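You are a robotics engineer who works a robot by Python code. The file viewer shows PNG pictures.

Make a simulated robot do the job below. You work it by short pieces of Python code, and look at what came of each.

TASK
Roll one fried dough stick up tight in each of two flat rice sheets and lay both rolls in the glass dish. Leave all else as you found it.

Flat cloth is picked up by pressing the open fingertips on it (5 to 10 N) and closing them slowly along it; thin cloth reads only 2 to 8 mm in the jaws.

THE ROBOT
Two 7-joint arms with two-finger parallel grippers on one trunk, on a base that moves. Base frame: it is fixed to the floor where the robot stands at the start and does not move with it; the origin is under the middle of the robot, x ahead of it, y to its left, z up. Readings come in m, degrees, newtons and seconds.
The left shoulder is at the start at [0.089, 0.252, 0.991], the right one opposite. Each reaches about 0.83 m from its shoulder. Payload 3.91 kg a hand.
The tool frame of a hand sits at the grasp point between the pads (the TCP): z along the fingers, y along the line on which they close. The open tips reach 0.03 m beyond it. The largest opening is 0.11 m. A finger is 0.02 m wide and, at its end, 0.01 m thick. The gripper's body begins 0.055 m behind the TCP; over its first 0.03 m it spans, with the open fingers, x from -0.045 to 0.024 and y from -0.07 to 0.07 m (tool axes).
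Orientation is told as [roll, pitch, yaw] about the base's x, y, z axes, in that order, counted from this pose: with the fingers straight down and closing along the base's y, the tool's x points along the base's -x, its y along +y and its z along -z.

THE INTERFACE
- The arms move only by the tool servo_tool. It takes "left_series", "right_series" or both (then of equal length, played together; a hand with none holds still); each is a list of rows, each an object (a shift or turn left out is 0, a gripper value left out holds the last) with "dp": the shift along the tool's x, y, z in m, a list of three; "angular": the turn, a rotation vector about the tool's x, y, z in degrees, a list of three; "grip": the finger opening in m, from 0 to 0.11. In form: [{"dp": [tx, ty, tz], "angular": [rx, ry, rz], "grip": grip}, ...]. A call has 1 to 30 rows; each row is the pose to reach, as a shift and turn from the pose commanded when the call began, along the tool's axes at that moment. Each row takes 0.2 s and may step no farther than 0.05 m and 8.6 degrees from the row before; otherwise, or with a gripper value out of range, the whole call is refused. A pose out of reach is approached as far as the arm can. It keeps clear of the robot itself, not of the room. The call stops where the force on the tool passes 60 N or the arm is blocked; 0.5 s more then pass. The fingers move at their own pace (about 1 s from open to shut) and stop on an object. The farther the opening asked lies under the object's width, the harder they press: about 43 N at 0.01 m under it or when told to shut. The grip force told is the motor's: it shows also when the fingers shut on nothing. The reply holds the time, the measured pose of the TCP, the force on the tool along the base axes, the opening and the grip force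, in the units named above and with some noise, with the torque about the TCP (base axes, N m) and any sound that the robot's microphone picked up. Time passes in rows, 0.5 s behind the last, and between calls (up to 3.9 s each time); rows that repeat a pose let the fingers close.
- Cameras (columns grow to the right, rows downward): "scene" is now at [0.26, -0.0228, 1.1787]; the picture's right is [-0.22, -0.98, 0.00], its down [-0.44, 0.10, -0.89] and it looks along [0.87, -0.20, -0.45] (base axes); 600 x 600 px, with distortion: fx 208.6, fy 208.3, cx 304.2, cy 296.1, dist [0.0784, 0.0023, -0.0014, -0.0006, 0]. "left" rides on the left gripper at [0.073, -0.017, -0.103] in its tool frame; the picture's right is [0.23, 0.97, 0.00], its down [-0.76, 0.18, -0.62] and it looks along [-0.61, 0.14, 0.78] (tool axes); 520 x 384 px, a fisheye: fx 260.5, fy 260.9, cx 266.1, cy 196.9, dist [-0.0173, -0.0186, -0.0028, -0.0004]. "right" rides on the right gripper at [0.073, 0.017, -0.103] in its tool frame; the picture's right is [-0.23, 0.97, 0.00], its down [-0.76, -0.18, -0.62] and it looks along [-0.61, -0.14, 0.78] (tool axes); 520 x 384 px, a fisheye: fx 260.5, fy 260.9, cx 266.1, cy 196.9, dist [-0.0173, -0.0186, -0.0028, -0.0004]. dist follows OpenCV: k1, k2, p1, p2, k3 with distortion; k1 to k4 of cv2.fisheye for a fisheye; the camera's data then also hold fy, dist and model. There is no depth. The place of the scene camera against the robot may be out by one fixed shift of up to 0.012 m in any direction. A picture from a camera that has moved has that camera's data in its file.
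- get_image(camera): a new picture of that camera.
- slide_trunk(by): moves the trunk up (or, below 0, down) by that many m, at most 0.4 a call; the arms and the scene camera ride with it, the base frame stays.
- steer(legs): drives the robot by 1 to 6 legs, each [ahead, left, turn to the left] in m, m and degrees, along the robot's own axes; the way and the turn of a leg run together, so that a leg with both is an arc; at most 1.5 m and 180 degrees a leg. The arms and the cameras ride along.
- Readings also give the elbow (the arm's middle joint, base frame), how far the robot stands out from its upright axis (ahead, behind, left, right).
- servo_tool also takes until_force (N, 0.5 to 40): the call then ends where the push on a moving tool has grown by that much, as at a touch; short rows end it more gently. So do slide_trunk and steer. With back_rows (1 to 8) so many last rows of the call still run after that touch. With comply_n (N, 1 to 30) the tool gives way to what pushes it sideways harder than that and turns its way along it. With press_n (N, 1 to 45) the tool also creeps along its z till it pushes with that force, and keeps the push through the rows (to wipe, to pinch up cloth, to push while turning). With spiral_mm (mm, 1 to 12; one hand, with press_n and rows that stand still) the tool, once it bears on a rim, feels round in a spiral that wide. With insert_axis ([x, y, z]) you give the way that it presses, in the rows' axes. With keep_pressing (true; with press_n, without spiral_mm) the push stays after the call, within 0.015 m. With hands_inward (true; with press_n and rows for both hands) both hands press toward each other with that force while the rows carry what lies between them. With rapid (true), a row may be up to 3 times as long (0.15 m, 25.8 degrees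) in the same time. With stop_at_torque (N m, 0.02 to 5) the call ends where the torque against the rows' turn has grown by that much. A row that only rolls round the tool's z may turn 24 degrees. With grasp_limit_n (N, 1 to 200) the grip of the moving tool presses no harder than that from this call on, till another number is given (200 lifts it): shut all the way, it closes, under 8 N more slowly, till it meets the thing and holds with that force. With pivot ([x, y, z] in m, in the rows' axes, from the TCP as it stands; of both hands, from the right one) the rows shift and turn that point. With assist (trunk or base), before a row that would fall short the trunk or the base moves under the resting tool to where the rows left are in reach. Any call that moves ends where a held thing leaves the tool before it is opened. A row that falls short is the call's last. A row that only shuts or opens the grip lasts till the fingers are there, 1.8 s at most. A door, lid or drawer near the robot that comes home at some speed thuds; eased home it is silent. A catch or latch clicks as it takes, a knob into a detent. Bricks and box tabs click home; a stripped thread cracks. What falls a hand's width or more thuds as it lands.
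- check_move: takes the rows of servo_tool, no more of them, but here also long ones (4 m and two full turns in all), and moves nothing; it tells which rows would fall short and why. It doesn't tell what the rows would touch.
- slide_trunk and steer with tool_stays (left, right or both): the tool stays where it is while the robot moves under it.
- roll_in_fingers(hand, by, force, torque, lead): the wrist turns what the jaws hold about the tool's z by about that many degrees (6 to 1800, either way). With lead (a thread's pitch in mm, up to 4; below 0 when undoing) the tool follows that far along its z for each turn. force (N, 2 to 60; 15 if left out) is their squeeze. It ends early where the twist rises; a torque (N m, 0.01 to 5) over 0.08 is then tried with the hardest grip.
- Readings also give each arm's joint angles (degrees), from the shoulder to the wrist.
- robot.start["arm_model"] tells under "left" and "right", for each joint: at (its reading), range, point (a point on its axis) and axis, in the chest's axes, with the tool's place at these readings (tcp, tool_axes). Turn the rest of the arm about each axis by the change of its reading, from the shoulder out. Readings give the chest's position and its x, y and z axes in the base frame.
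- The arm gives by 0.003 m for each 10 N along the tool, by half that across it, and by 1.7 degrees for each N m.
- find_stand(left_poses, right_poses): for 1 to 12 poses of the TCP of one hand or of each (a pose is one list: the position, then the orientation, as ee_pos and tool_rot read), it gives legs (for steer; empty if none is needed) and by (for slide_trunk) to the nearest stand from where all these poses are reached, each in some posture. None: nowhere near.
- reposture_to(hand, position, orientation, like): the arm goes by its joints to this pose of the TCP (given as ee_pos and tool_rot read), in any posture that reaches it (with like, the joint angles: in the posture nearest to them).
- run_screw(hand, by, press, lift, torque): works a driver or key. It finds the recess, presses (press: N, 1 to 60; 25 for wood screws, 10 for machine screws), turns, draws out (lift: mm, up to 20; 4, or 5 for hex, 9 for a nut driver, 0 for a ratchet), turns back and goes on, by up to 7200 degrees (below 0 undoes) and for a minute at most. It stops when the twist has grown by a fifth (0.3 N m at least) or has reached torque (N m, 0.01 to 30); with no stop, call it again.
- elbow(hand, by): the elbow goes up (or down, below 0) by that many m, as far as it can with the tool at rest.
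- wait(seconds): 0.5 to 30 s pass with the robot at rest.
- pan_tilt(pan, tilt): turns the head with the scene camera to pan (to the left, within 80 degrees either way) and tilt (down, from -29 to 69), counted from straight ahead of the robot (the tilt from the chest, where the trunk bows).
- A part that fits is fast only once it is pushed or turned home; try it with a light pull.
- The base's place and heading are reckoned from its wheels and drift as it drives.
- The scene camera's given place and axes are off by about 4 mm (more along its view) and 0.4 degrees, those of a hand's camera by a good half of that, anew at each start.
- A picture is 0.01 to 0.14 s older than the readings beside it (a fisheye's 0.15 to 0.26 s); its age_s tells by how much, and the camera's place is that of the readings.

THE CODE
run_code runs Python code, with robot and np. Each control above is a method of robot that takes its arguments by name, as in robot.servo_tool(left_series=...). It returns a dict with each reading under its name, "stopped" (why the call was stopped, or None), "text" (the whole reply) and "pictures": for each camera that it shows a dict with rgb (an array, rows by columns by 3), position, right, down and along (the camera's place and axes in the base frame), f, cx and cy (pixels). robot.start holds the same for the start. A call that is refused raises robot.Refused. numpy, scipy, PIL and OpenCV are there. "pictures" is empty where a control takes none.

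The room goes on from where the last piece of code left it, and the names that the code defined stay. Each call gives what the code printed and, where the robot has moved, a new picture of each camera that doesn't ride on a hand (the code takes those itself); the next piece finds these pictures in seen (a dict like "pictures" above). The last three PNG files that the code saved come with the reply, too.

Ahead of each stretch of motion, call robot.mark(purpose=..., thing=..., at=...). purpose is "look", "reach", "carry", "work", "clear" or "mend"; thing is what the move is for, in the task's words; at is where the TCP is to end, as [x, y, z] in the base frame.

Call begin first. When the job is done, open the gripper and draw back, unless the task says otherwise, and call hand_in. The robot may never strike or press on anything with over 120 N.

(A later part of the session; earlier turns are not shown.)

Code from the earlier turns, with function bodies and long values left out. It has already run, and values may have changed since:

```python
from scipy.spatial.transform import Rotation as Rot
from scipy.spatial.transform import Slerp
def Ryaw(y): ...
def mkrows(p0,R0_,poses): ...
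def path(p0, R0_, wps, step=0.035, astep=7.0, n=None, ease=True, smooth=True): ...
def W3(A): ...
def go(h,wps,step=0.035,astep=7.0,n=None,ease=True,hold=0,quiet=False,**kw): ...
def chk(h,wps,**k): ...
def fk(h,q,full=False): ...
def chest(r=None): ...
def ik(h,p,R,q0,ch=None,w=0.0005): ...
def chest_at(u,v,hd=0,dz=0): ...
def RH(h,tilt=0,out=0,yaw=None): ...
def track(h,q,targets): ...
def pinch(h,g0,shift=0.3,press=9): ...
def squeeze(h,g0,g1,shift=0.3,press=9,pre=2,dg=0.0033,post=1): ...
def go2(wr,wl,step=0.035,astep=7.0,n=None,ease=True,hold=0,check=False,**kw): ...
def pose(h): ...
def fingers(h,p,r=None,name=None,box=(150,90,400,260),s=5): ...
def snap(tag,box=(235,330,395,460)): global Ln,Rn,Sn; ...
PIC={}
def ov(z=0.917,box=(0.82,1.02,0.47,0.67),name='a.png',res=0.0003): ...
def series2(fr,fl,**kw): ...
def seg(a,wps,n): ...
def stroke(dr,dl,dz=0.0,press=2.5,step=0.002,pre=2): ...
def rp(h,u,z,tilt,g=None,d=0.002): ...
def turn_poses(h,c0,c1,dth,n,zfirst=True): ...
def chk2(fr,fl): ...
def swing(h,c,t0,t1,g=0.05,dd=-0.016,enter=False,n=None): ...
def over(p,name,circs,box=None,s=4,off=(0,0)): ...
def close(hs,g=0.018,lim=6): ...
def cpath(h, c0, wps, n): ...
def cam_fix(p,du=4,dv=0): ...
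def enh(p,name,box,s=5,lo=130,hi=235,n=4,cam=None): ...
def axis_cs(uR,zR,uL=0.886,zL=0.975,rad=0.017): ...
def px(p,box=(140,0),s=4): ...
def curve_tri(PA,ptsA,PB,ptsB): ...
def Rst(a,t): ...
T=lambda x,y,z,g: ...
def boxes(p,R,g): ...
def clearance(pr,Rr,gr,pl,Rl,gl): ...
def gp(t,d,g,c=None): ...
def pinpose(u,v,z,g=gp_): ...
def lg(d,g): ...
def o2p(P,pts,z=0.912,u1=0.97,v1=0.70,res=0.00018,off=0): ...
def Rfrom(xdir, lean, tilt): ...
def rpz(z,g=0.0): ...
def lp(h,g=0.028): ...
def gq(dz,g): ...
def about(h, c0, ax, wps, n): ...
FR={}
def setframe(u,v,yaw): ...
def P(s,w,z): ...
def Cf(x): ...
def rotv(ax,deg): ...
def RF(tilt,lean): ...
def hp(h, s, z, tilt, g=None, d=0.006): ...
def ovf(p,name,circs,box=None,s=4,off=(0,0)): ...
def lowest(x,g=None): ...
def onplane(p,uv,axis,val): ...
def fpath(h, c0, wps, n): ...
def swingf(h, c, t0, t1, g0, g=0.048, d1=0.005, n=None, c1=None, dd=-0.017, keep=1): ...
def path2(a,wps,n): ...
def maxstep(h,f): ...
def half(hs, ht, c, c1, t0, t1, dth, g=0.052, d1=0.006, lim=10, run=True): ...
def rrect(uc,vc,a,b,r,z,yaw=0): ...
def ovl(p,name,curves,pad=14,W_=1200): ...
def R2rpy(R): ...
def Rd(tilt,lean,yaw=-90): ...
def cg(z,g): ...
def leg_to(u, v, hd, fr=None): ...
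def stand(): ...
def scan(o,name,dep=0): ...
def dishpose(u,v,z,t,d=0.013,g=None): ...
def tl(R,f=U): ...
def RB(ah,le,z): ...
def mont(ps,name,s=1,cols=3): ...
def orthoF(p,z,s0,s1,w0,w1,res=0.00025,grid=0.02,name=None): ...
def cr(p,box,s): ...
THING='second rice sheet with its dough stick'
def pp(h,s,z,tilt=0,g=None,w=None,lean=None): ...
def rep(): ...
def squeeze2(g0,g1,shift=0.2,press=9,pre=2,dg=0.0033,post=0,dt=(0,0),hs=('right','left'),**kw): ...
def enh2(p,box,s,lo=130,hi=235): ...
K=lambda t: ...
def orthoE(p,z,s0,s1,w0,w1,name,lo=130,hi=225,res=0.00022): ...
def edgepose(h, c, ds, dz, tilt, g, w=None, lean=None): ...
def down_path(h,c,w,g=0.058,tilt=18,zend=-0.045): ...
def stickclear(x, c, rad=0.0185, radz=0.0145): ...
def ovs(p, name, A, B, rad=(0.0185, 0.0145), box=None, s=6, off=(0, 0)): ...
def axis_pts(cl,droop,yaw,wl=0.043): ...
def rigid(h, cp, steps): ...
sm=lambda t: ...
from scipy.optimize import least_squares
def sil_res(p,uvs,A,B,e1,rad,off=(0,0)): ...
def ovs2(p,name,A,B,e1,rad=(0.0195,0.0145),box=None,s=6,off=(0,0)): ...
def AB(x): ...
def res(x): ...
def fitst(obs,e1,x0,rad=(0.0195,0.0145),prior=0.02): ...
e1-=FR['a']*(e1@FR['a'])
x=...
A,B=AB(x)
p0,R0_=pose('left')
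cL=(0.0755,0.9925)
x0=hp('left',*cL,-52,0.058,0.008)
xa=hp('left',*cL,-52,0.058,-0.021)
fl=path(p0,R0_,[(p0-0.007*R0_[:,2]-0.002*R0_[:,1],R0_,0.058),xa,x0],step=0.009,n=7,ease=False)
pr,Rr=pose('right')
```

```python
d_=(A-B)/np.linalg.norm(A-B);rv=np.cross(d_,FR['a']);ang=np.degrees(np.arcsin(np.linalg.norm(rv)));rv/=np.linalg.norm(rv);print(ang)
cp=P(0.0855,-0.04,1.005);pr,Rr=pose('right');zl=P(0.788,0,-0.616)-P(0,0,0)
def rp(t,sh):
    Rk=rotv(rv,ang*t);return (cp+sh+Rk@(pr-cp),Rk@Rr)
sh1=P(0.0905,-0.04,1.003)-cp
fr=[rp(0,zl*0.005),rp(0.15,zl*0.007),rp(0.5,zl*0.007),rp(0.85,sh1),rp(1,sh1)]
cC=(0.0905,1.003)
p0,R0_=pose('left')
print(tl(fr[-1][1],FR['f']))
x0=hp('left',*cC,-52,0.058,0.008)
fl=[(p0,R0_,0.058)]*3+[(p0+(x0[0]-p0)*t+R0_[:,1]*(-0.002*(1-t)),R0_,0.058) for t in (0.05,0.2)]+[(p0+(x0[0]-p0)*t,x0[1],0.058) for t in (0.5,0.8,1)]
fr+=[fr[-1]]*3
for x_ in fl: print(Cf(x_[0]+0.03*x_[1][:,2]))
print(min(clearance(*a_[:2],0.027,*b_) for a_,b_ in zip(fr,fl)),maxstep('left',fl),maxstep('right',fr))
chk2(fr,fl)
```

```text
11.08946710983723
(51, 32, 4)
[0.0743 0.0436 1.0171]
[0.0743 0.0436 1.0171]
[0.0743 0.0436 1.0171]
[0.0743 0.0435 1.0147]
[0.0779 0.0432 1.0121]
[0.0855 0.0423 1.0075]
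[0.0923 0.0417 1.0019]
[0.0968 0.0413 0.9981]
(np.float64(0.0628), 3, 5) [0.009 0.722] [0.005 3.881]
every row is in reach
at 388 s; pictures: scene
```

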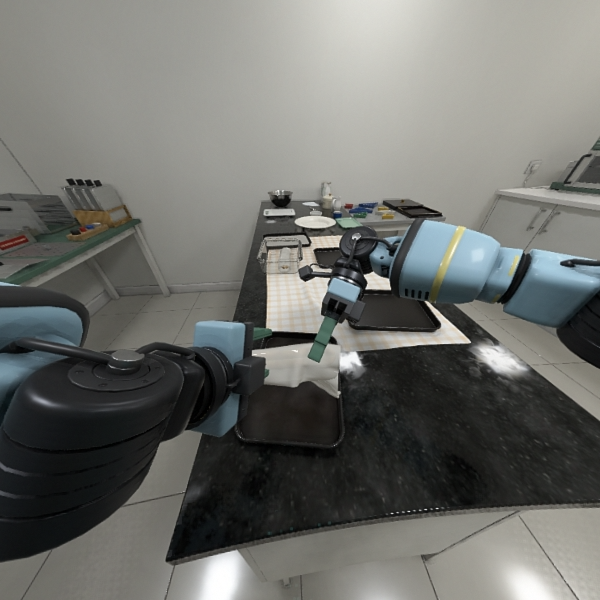

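```python
robot.mark(purpose='work',thing=THING+' (level it for the other hand)',at=fr[4][0].tolist())
series2(fr[:5],fl[:5]);rep();snap('n3')
e1=pose('right')[1][:,2].copy();e1-=FR['a']*(e1@FR['a'])
A,B=AB([0.0905,1.003,0.0905,1.003])
ovs2(Rn,'a.png',A,B,e1,box=(140,0,380,260),s=4)
ovs2(Ln,'b.png',A,B,e1,box=(170,30,360,250),s=5)
ovs2(Sn,'c.png',A,B,e1,box=(235,330,345,400),s=10,off=(0,-2.5))
```

```text
t 389.9 stop=None
 right uvz [1.0955 0.7798 1.016 ] rot [-55.5, 21.6, 155.1] F(uvz) [-0.3 -0.  -1.3] T [-0.01  0.03 -0.02] gap 0.0265 gf 10.4 q [120.3, 24.3, -93.6, 76.9, -29.3, 83.7, -24.6]
 left uvz [1.2037 0.8014 1.0299] rot [53.0, -6.8, 169.6] F(uvz) [ 0.1  0.1 -0.3] T [ 0.01 -0.01 -0.01] gap 0.0585 gf 0.1 q [140.9, 36.5, -105.8, 143.1, 44.2, -75.4, 17.0]
  | left joints allow a turn about the tool's z of: [210.0, -210.0]
  | right joints allow a turn about the tool's z of: [230.0, -160.0]
  | stops so far: 1
right tip [ 0.0826 -0.0341  1.0002] (52, 32, 4) F [ 0.1 -0.3 -1.3] T [-0.03 -0.02 -0.02] gap 0.0265 gf 10.4
left tip [0.0801 0.0446 1.012 ] (-52, -12, 0) F [-0.1  0.1 -0.3] T [ 0.01  0.01 -0.01] gap 0.0585 gf 0.1
at 390 s; pictures: scene, a.png, b.png, c.png
```

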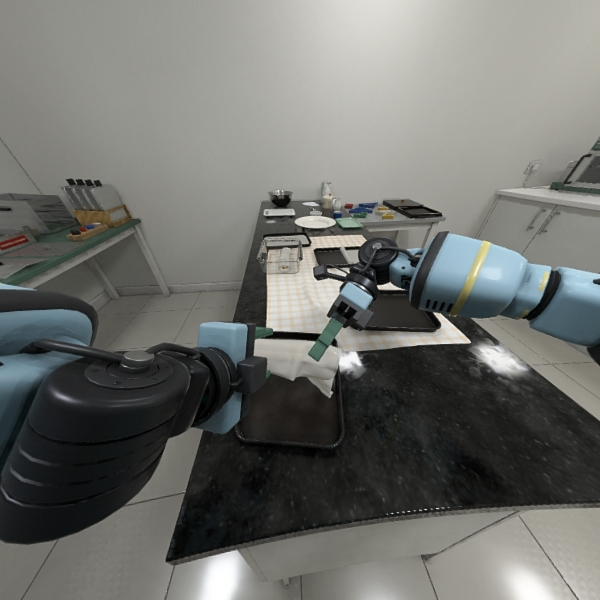

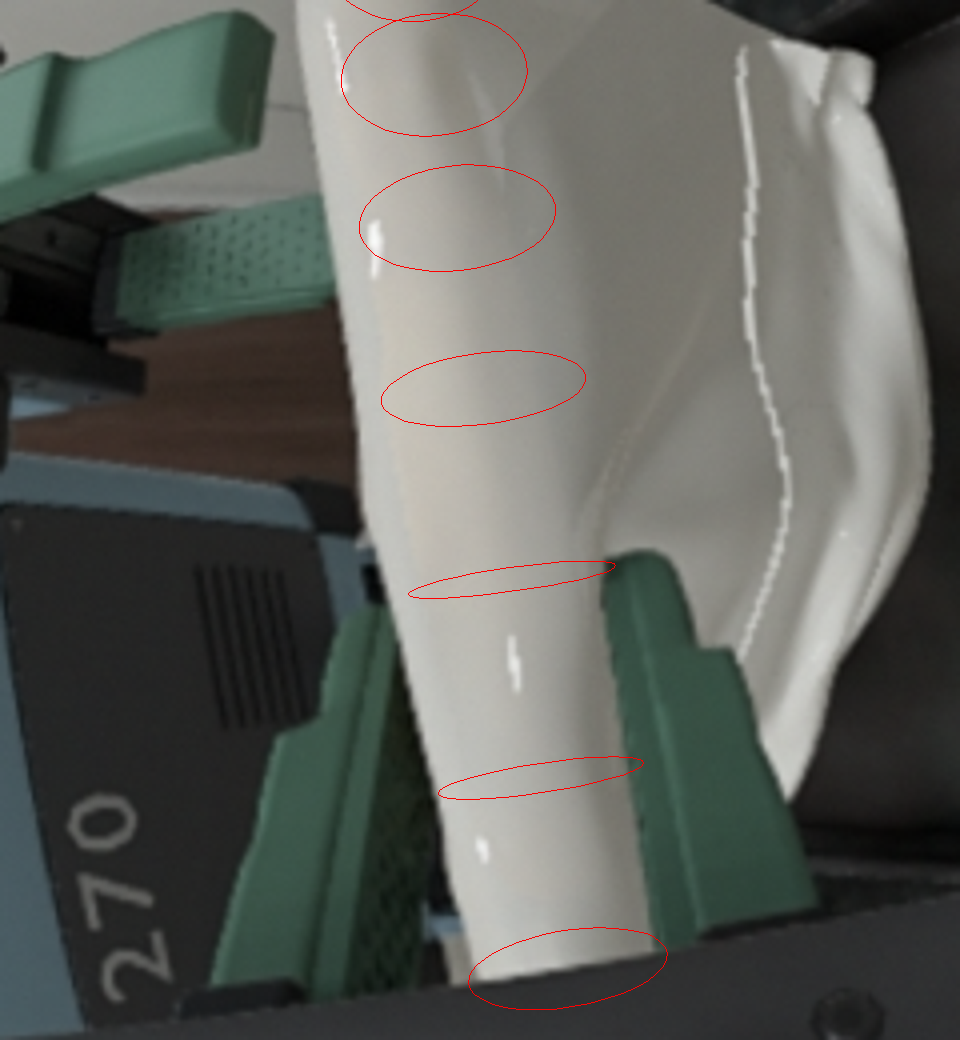

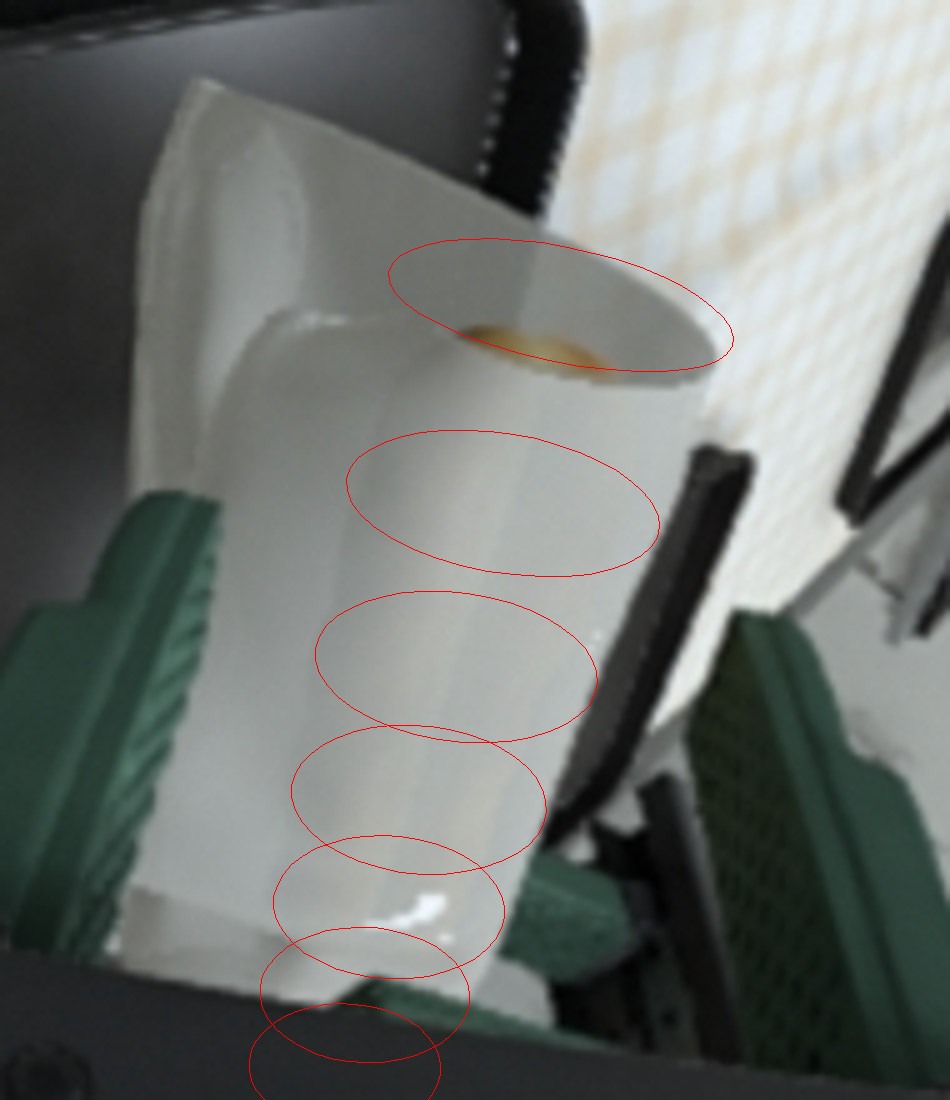

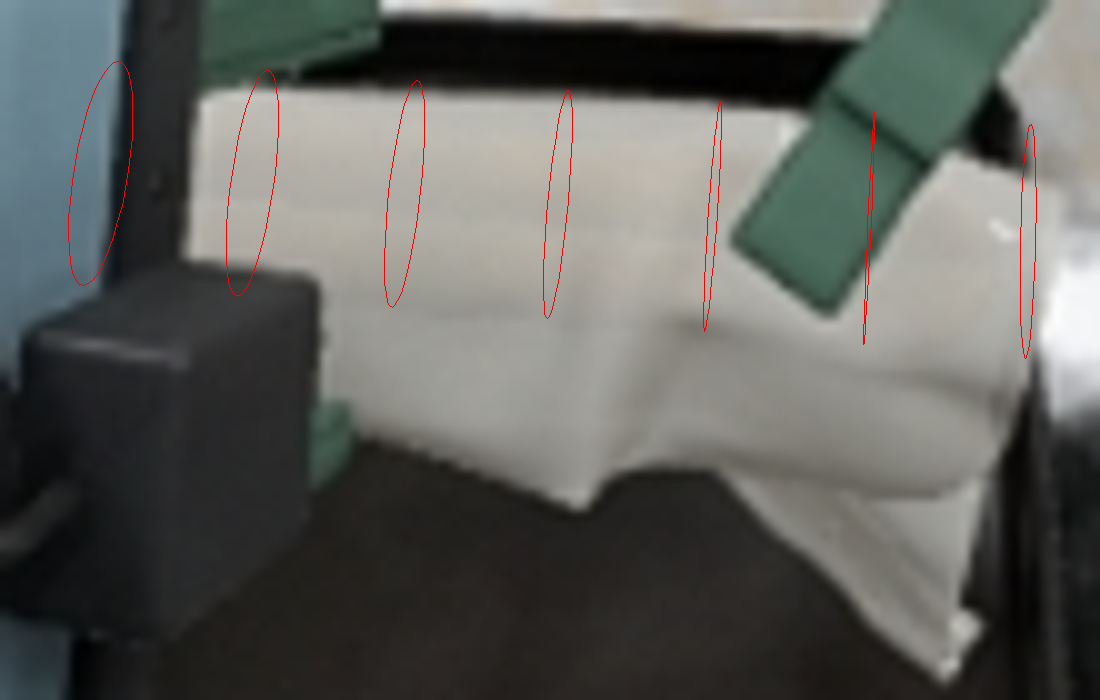

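```python
cC=(0.087,1.0035)
p0,R0_=pose('left');x0=hp('left',*cC,-52,0.058,0.009)
fl=[(p0+(x0[0]-p0)*t,x0[1],g) for t,g in ((0.3,0.058),(0.7,0.058),(1,0.054),(1,0.012))]
if chk2(None,fl):
    robot.mark(purpose='reach',thing=THING,at=fl[-1][0].tolist())
    series2(None,fl,grasp_limit_n=11);rep();snap('n4')
```

```text
every row is in reach
t 392.9 stop=None
 right uvz [1.0954 0.7798 1.0157] rot [-55.3, 21.5, 155.0] F(uvz) [ 0.1 -0.2 -0.9] T [-0.    0.08  0.03] gap 0.0265 gf 10.2 q [120.2, 24.2, -93.7, 76.8, -29.4, 83.7, -24.7]
 left uvz [1.1976 0.7891 1.0153] rot [52.7, -7.3, 169.4] F(uvz) [ 0.6  0.4 -0.1] T [0.01 0.02 0.01] gap 0.0379 gf 10.9 q [138.7, 35.8, -107.8, 140.6, 40.8, -73.2, 17.0]
  | left joints allow a turn about the tool's z of: [220.0, -250.0]
  | stops so far: 1
right tip [ 0.0827 -0.0342  0.9998] (52, 32, 4) F [ 0.2  0.1 -0.9] T [-0.08 -0.02  0.03] gap 0.0265 gf 10.2
left tip [0.0933 0.0412 0.9973] (-52, -12, 0) F [-0.5  0.5 -0.1] T [-0.02  0.01  0.01] gap 0.0379 gf 10.9
at 393 s; pictures: scene, a.png, b.png, c.png
```

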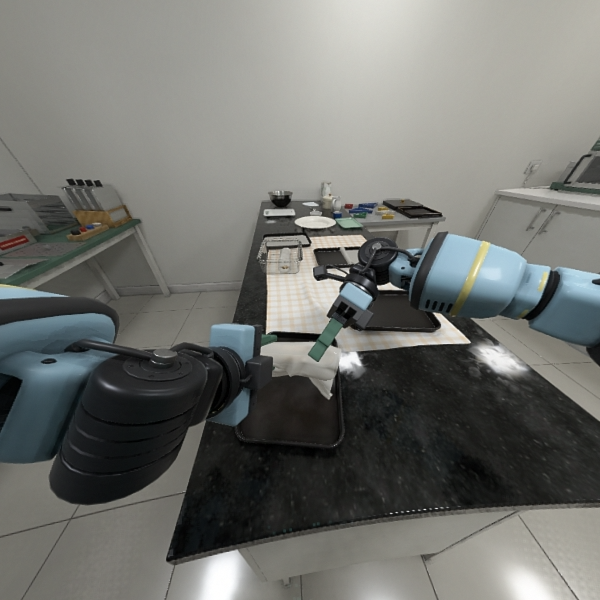

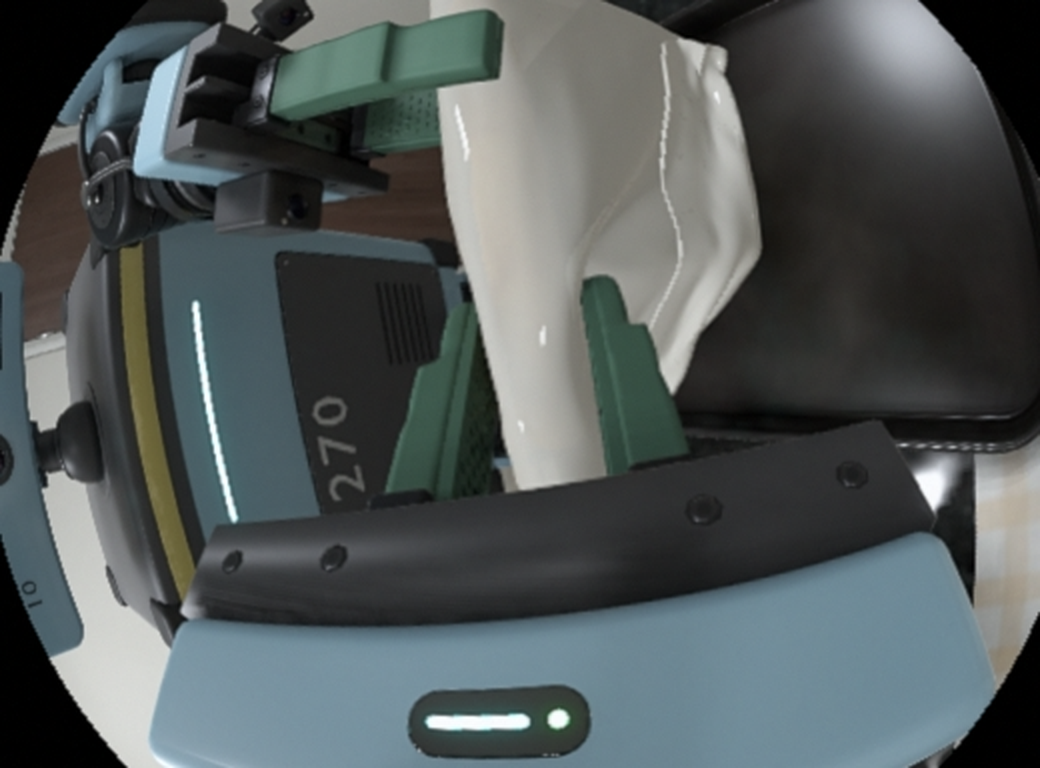

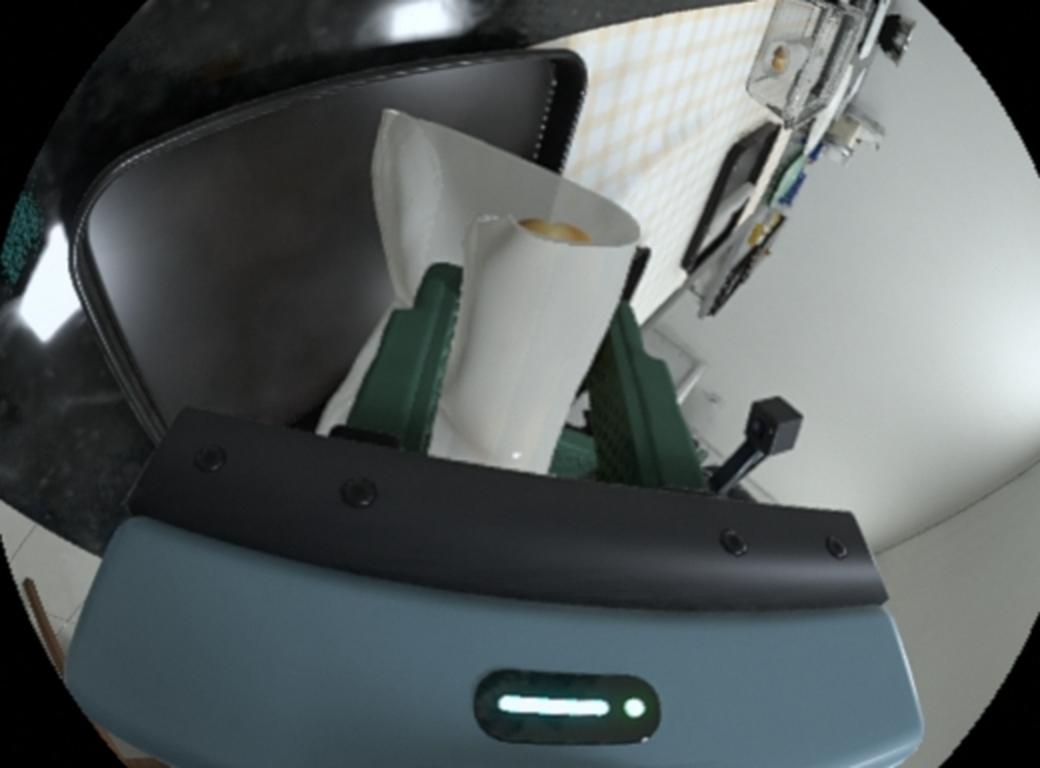

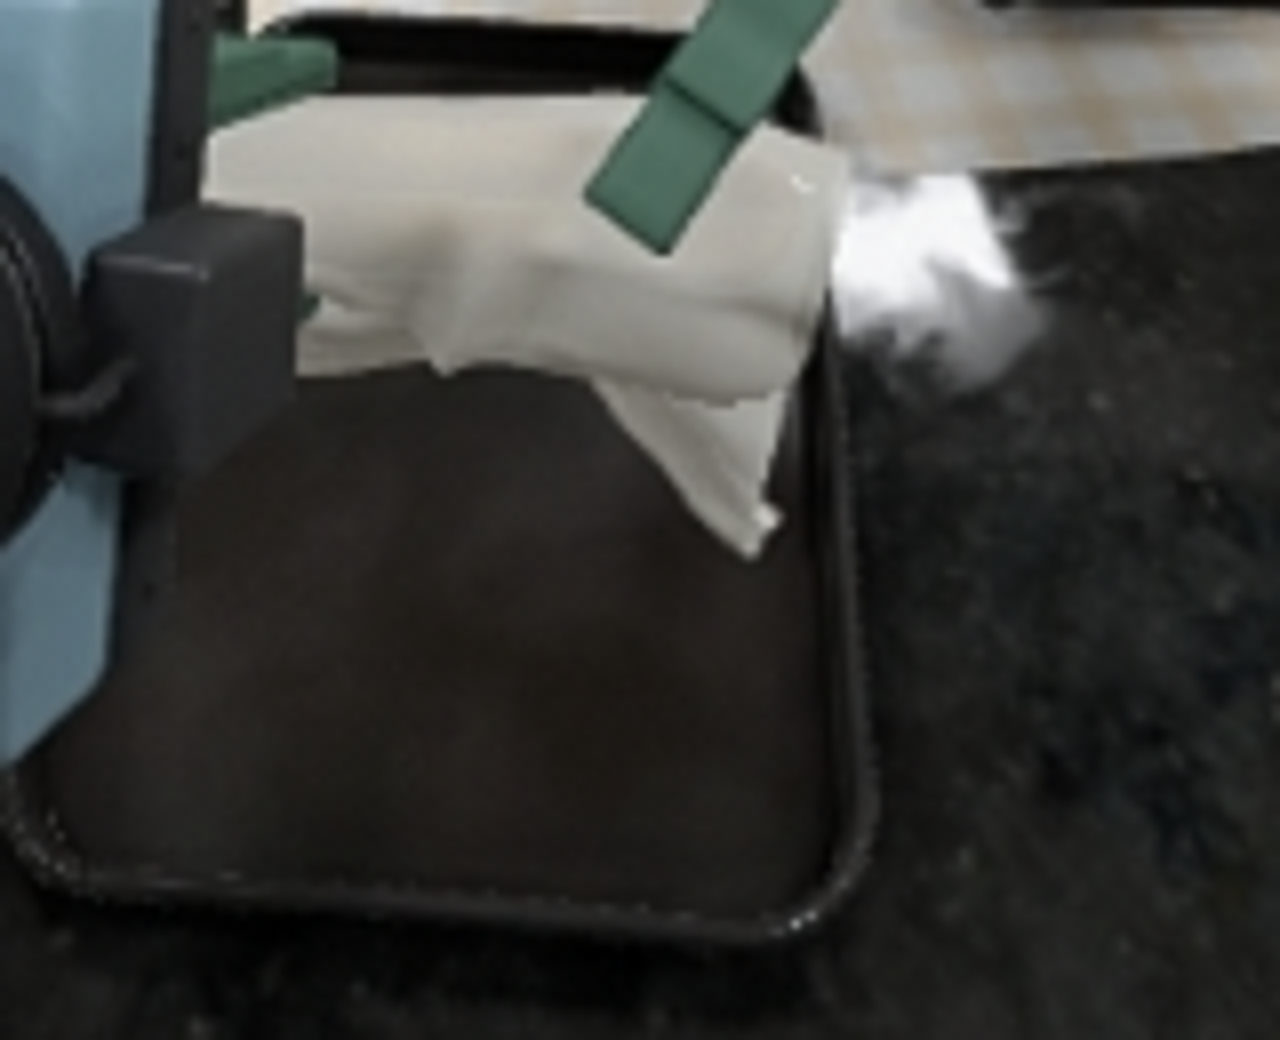

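```python
R3,L3,S3,_=PIC['n3'];R2,L2,S2,_=PIC['n2']
enh(Ln,'a.png',(170,40,340,210),s=6,lo=90,hi=200)
enh(L3,'b.png',(170,30,340,200),s=6,lo=90,hi=200)
enh(S3,'c.png',(245,330,350,405),s=10,lo=110,hi=210)
for uv in [(232,93.6),(226,94),(250,95),(262,97),(313,102),(210,46)]: print(uv,onplane(L3,uv,'w',0.083))
```

```text
(232, 93.6) [0.0621 0.083  0.993 ]
(226, 94) [0.0593 0.083  0.9918]
(250, 95) [0.069  0.083  0.9987]
(262, 97) [0.0729 0.083  1.0031]
(313, 102) [0.0958 0.083  1.0198]
(210, 46) [0.0993 0.083  0.9306]
at 393 s; pictures: a.png, b.png, c.png
```

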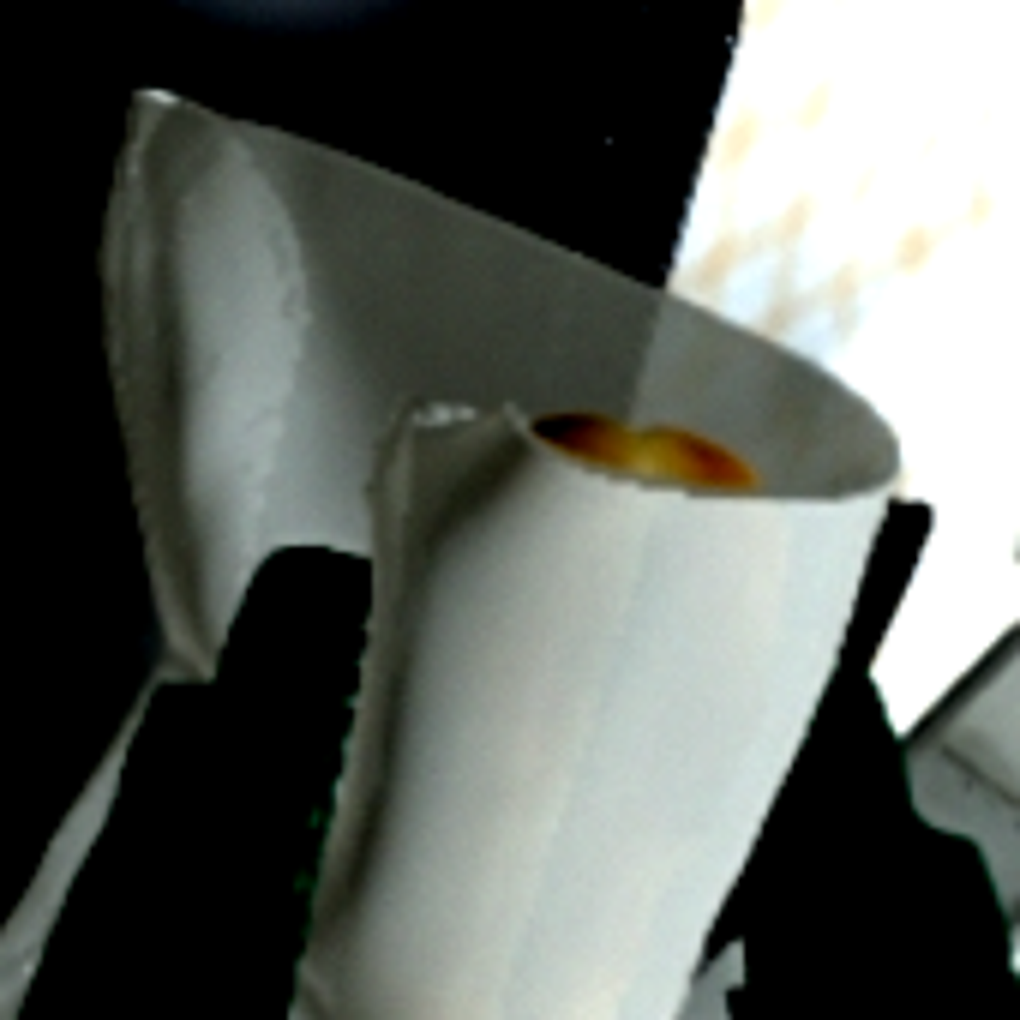

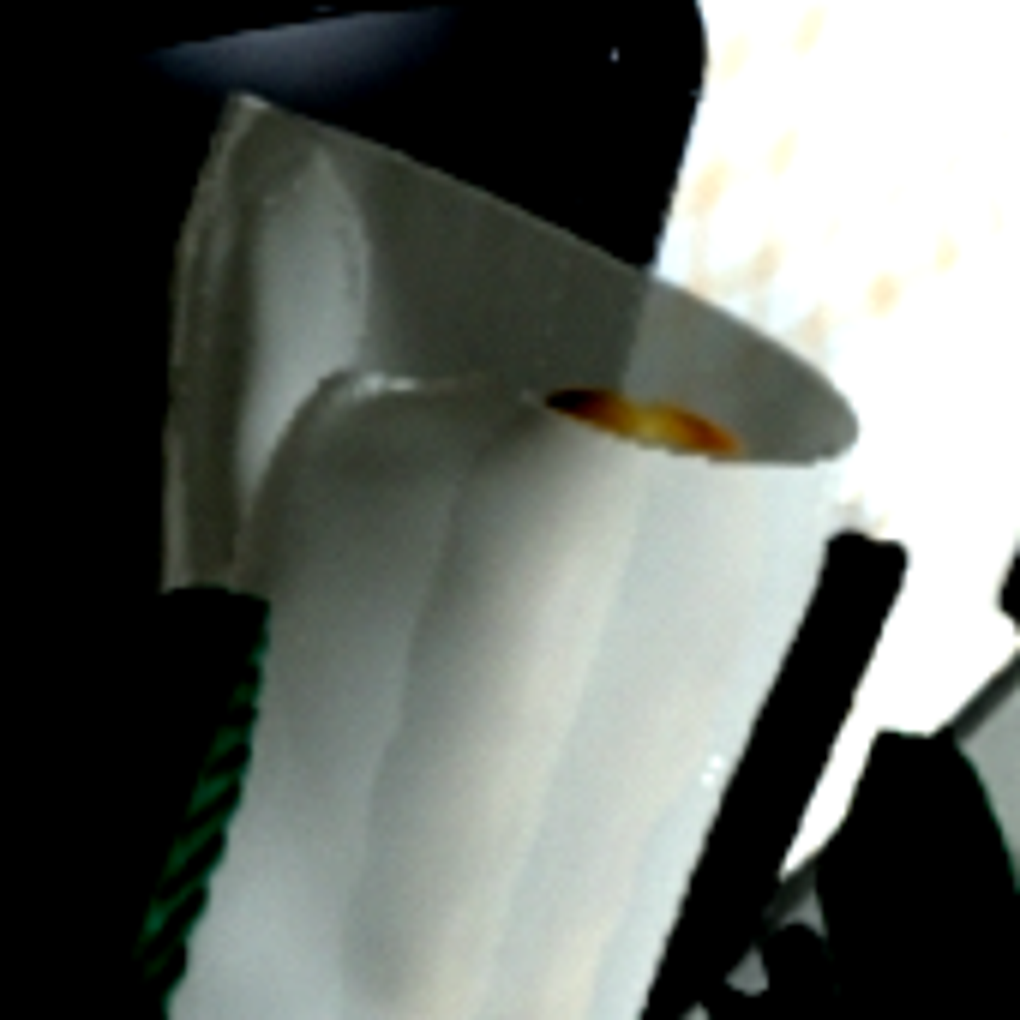

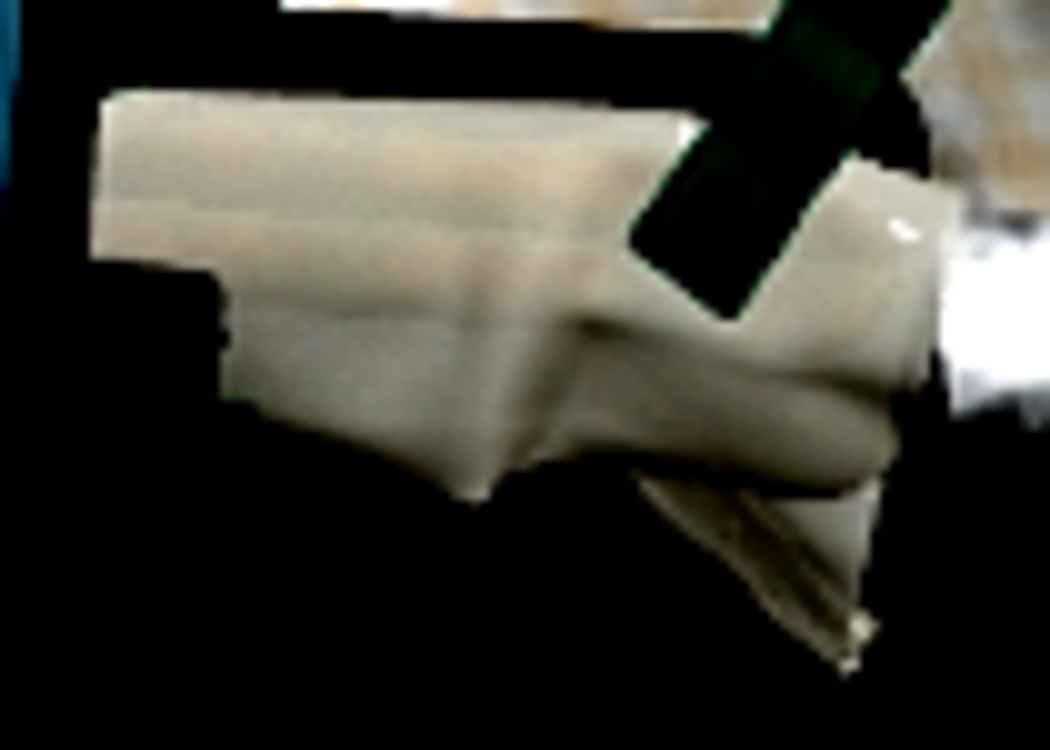

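```python
c2=(0.112,1.022);g=0.058
pr,Rr=pose('right');g0=0.0265
n=17
ft=[pose('left')]*3+fpath('left',cC,[(0.099,1.012,34),(c2[0],c2[1],68)],n-3)
cs=[cC]*3+[(cC[0]+(c2[0]-cC[0])*t,cC[1]+(c2[1]-cC[1])*t) for t in sm(np.arange(1,n-2)/(n-3))]
up=-Rr[:,1]
f0=(pr+up*0.003,Rr,0.042)
f1=(pr+up*0.006-0.013*Rr[:,2],Rr,g)
f2=(pr+up*0.003-0.026*Rr[:,2],Slerp([0,1],Rot.from_matrix([Rr,RF(50,21)]))(0.5).as_matrix(),g)
ts=np.linspace(45,-45,n-3)
fs=[f0,f1,f2]+[hp('right',*cs[3+i],t,g,-0.024 if i<n-5 else -0.022) for i,t in enumerate(ts)]
print([tl(x[1],FR['f'])[0] for x in ft])
print(min(clearance(*fs[i],*ft[i][:2],0.038) for i in range(n)),maxstep('right',fs),maxstep('left',ft))
print([stickclear(x,cs[i],0.0195,0.0195) for i,x in enumerate(fs)])
chk2(fs,ft)
```

```text
[-52, -52, -52, -48, -44, -40, -35, -30, -24, -18, -12, -6, -1, 4, 8, 12, 16]
(np.float64(0.0327), 2, 1) [0.013 7.476] [5.000e-03 6.031e+00]
[-0.0018, 0.0042, 0.0097, 0.016, 0.016, 0.016, 0.016, 0.016, 0.016, 0.016, 0.016, 0.016, 0.016, 0.016, 0.016, 0.0149, 0.0149]
every row is in reach
at 393 s; pictures: scene
```

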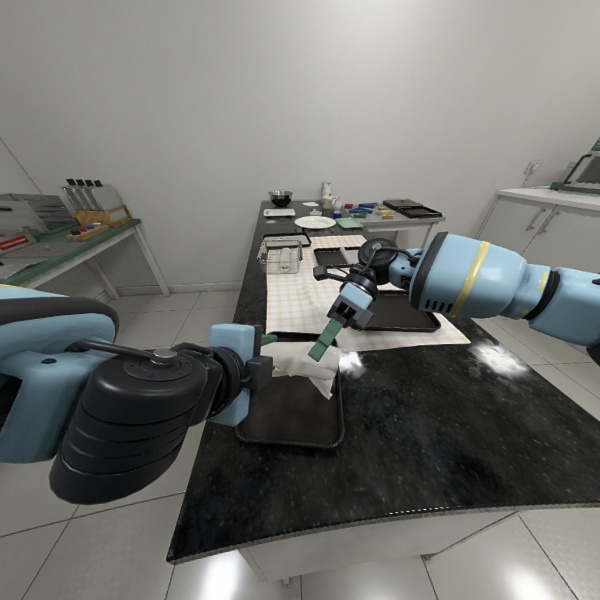

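```python
robot.mark(purpose='work',thing=THING+' (feed the sheet over the stick)',at=ft[-1][0].tolist())
series2(fs,ft);rep();snap('n5',box=(235,305,395,435))
```

```text
t 397.0 stop=None
 right uvz [1.0927 0.8074 1.058 ] rot [47.0, 14.9, -165.7] F(uvz) [ 0.4  0.9 -0.2] T [-0.02  0.01  0.02] gap 0.0575 gf 0.1 q [151.0, 27.8, -108.1, 134.0, -122.3, 65.0, 25.9]
 left uvz [1.1864 0.744  1.0426] rot [-16.2, -11.7, -178.1] F(uvz) [ 0.4 -0.9 -1.2] T [-0.04 -0.03 -0.03] gap 0.0381 gf 10.4 q [134.9, 22.9, -97.5, 83.3, 125.3, -90.2, -34.3]
  | left joints allow a turn about the tool's z of: [140.0, -230.0]
  | right joints allow a turn about the tool's z of: [190.0, -210.0]
  | stops so far: 1
right tip [ 0.0962 -0.048   1.0382] (-45, 21, 0) F [-1.   0.2 -0.2] T [-0.01 -0.02  0.02] gap 0.0575 gf 0.1
left tip [0.1086 0.0406 1.0144] (16, -12, 0) F [ 0.8  0.6 -1.2] T [ 0.04 -0.03 -0.03] gap 0.0381 gf 10.4
at 397 s; pictures: scene, a.png, b.png, c.png
```

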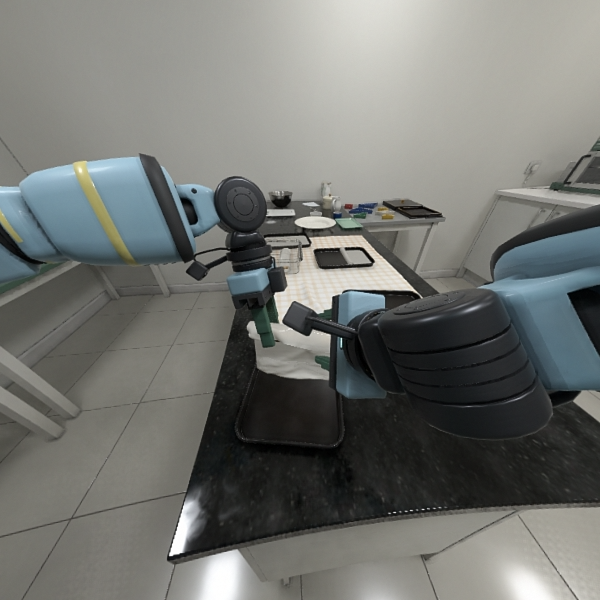

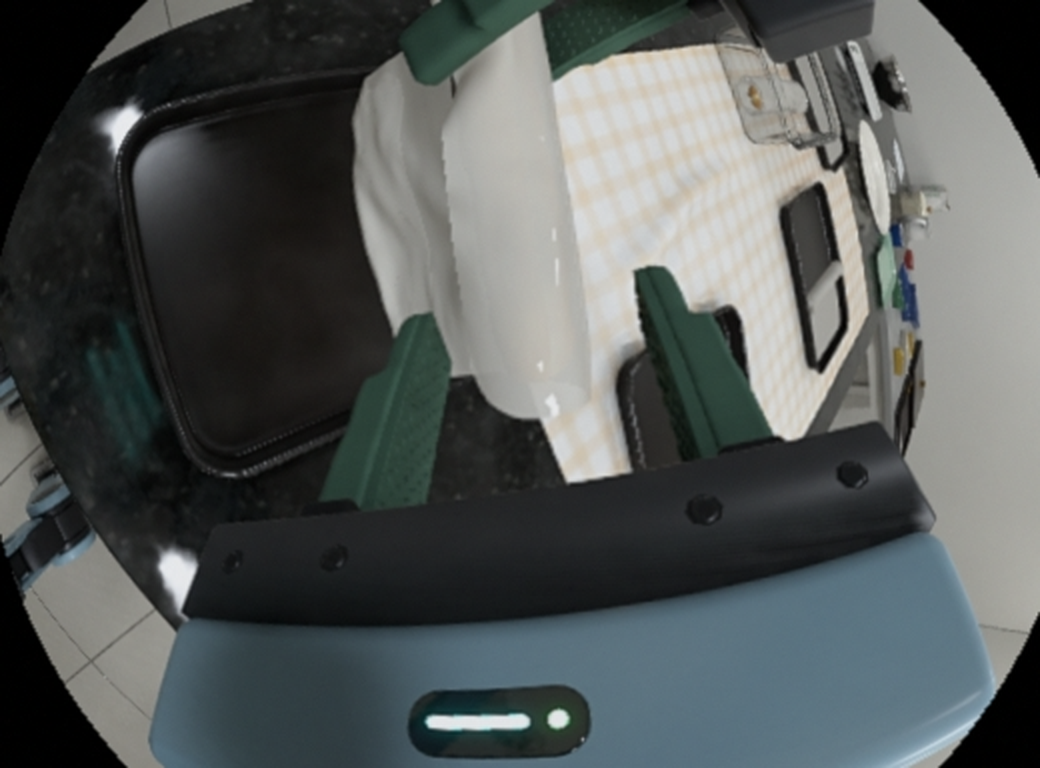

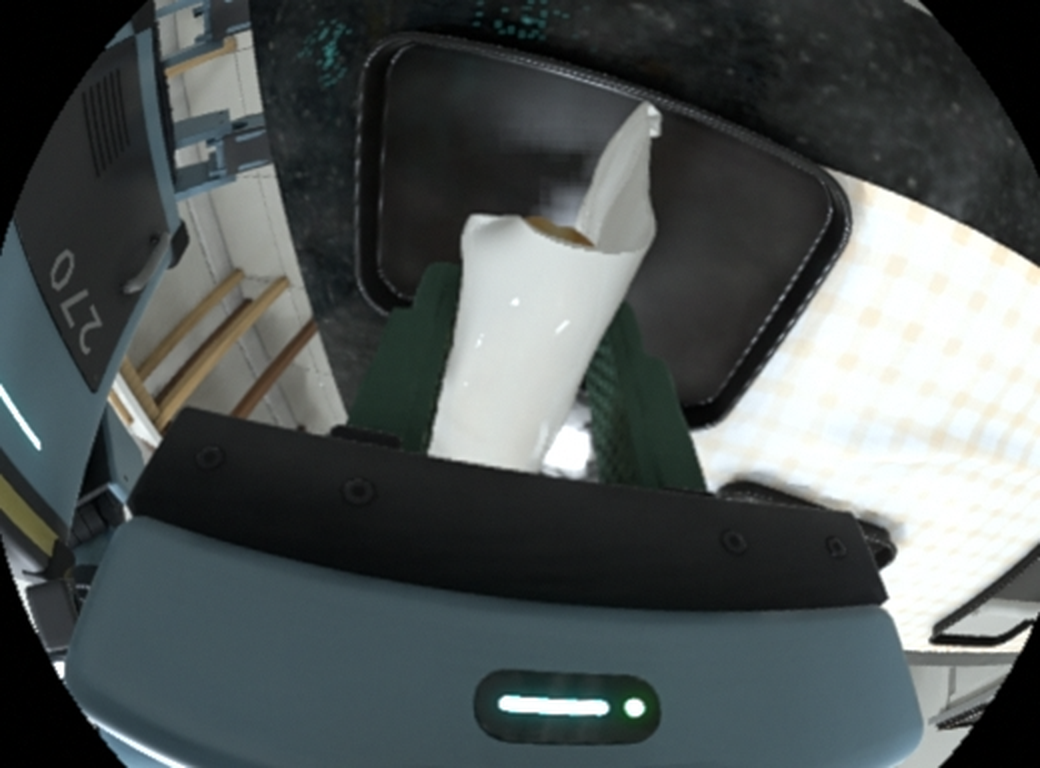

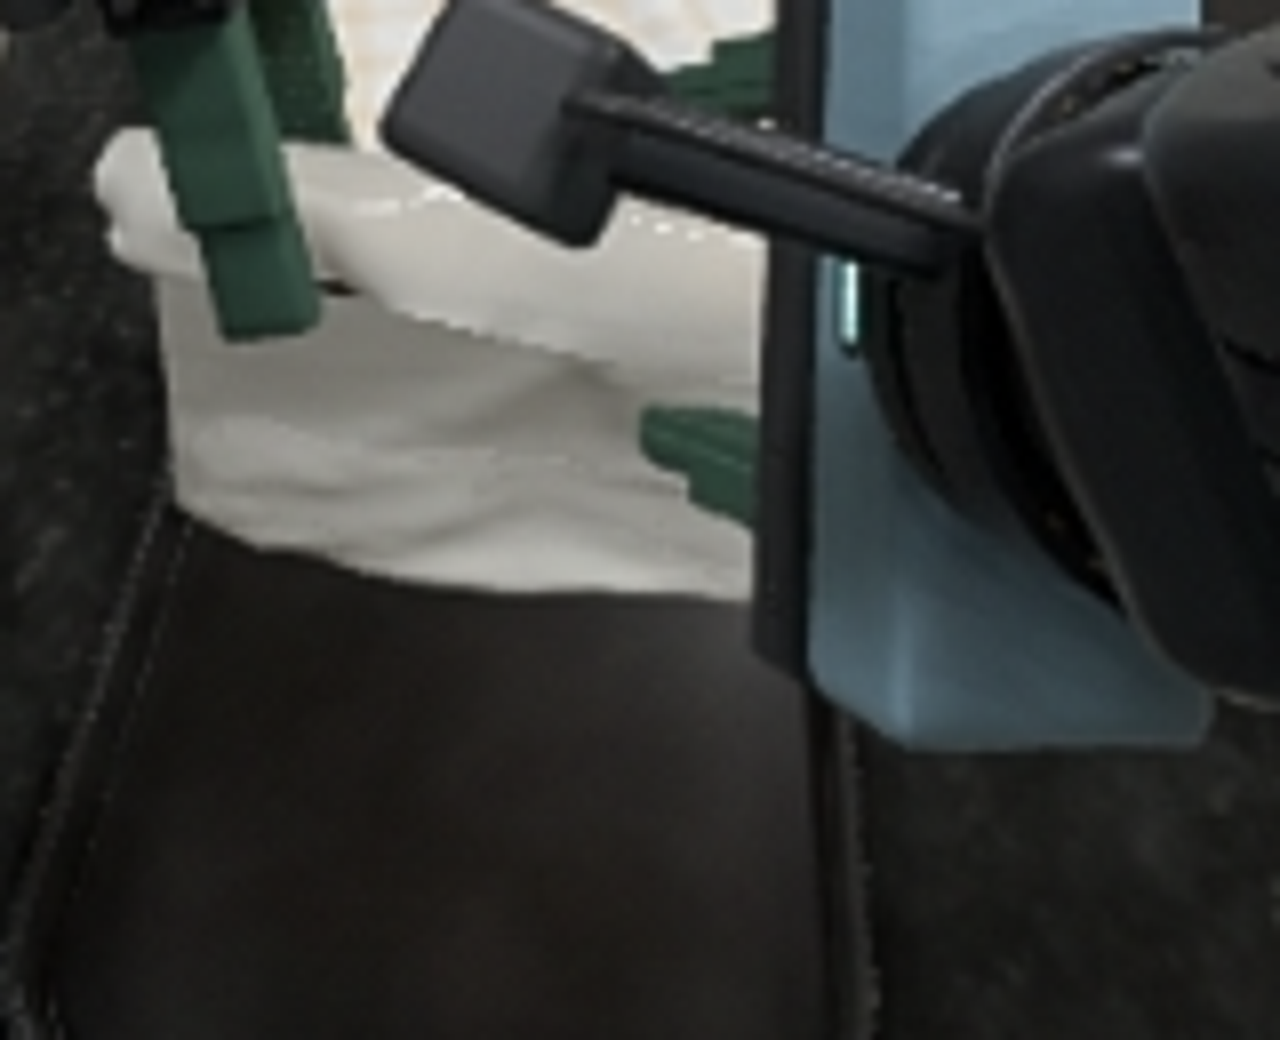

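```python
enh(Rn,'a.png',(160,0,320,220),s=5,lo=100,hi=215)
e1=pose('left')[1][:,1].copy()
A,B=AB([0.112,1.022,0.112,1.022])
ovs2(Rn,'b.png',A,B,e1,box=(160,0,320,220),s=5)
ovs2(Ln,'c.png',A,B,e1,box=(190,40,360,250),s=5)
```

```text
at 397 s; pictures: a.png, b.png, c.png
```

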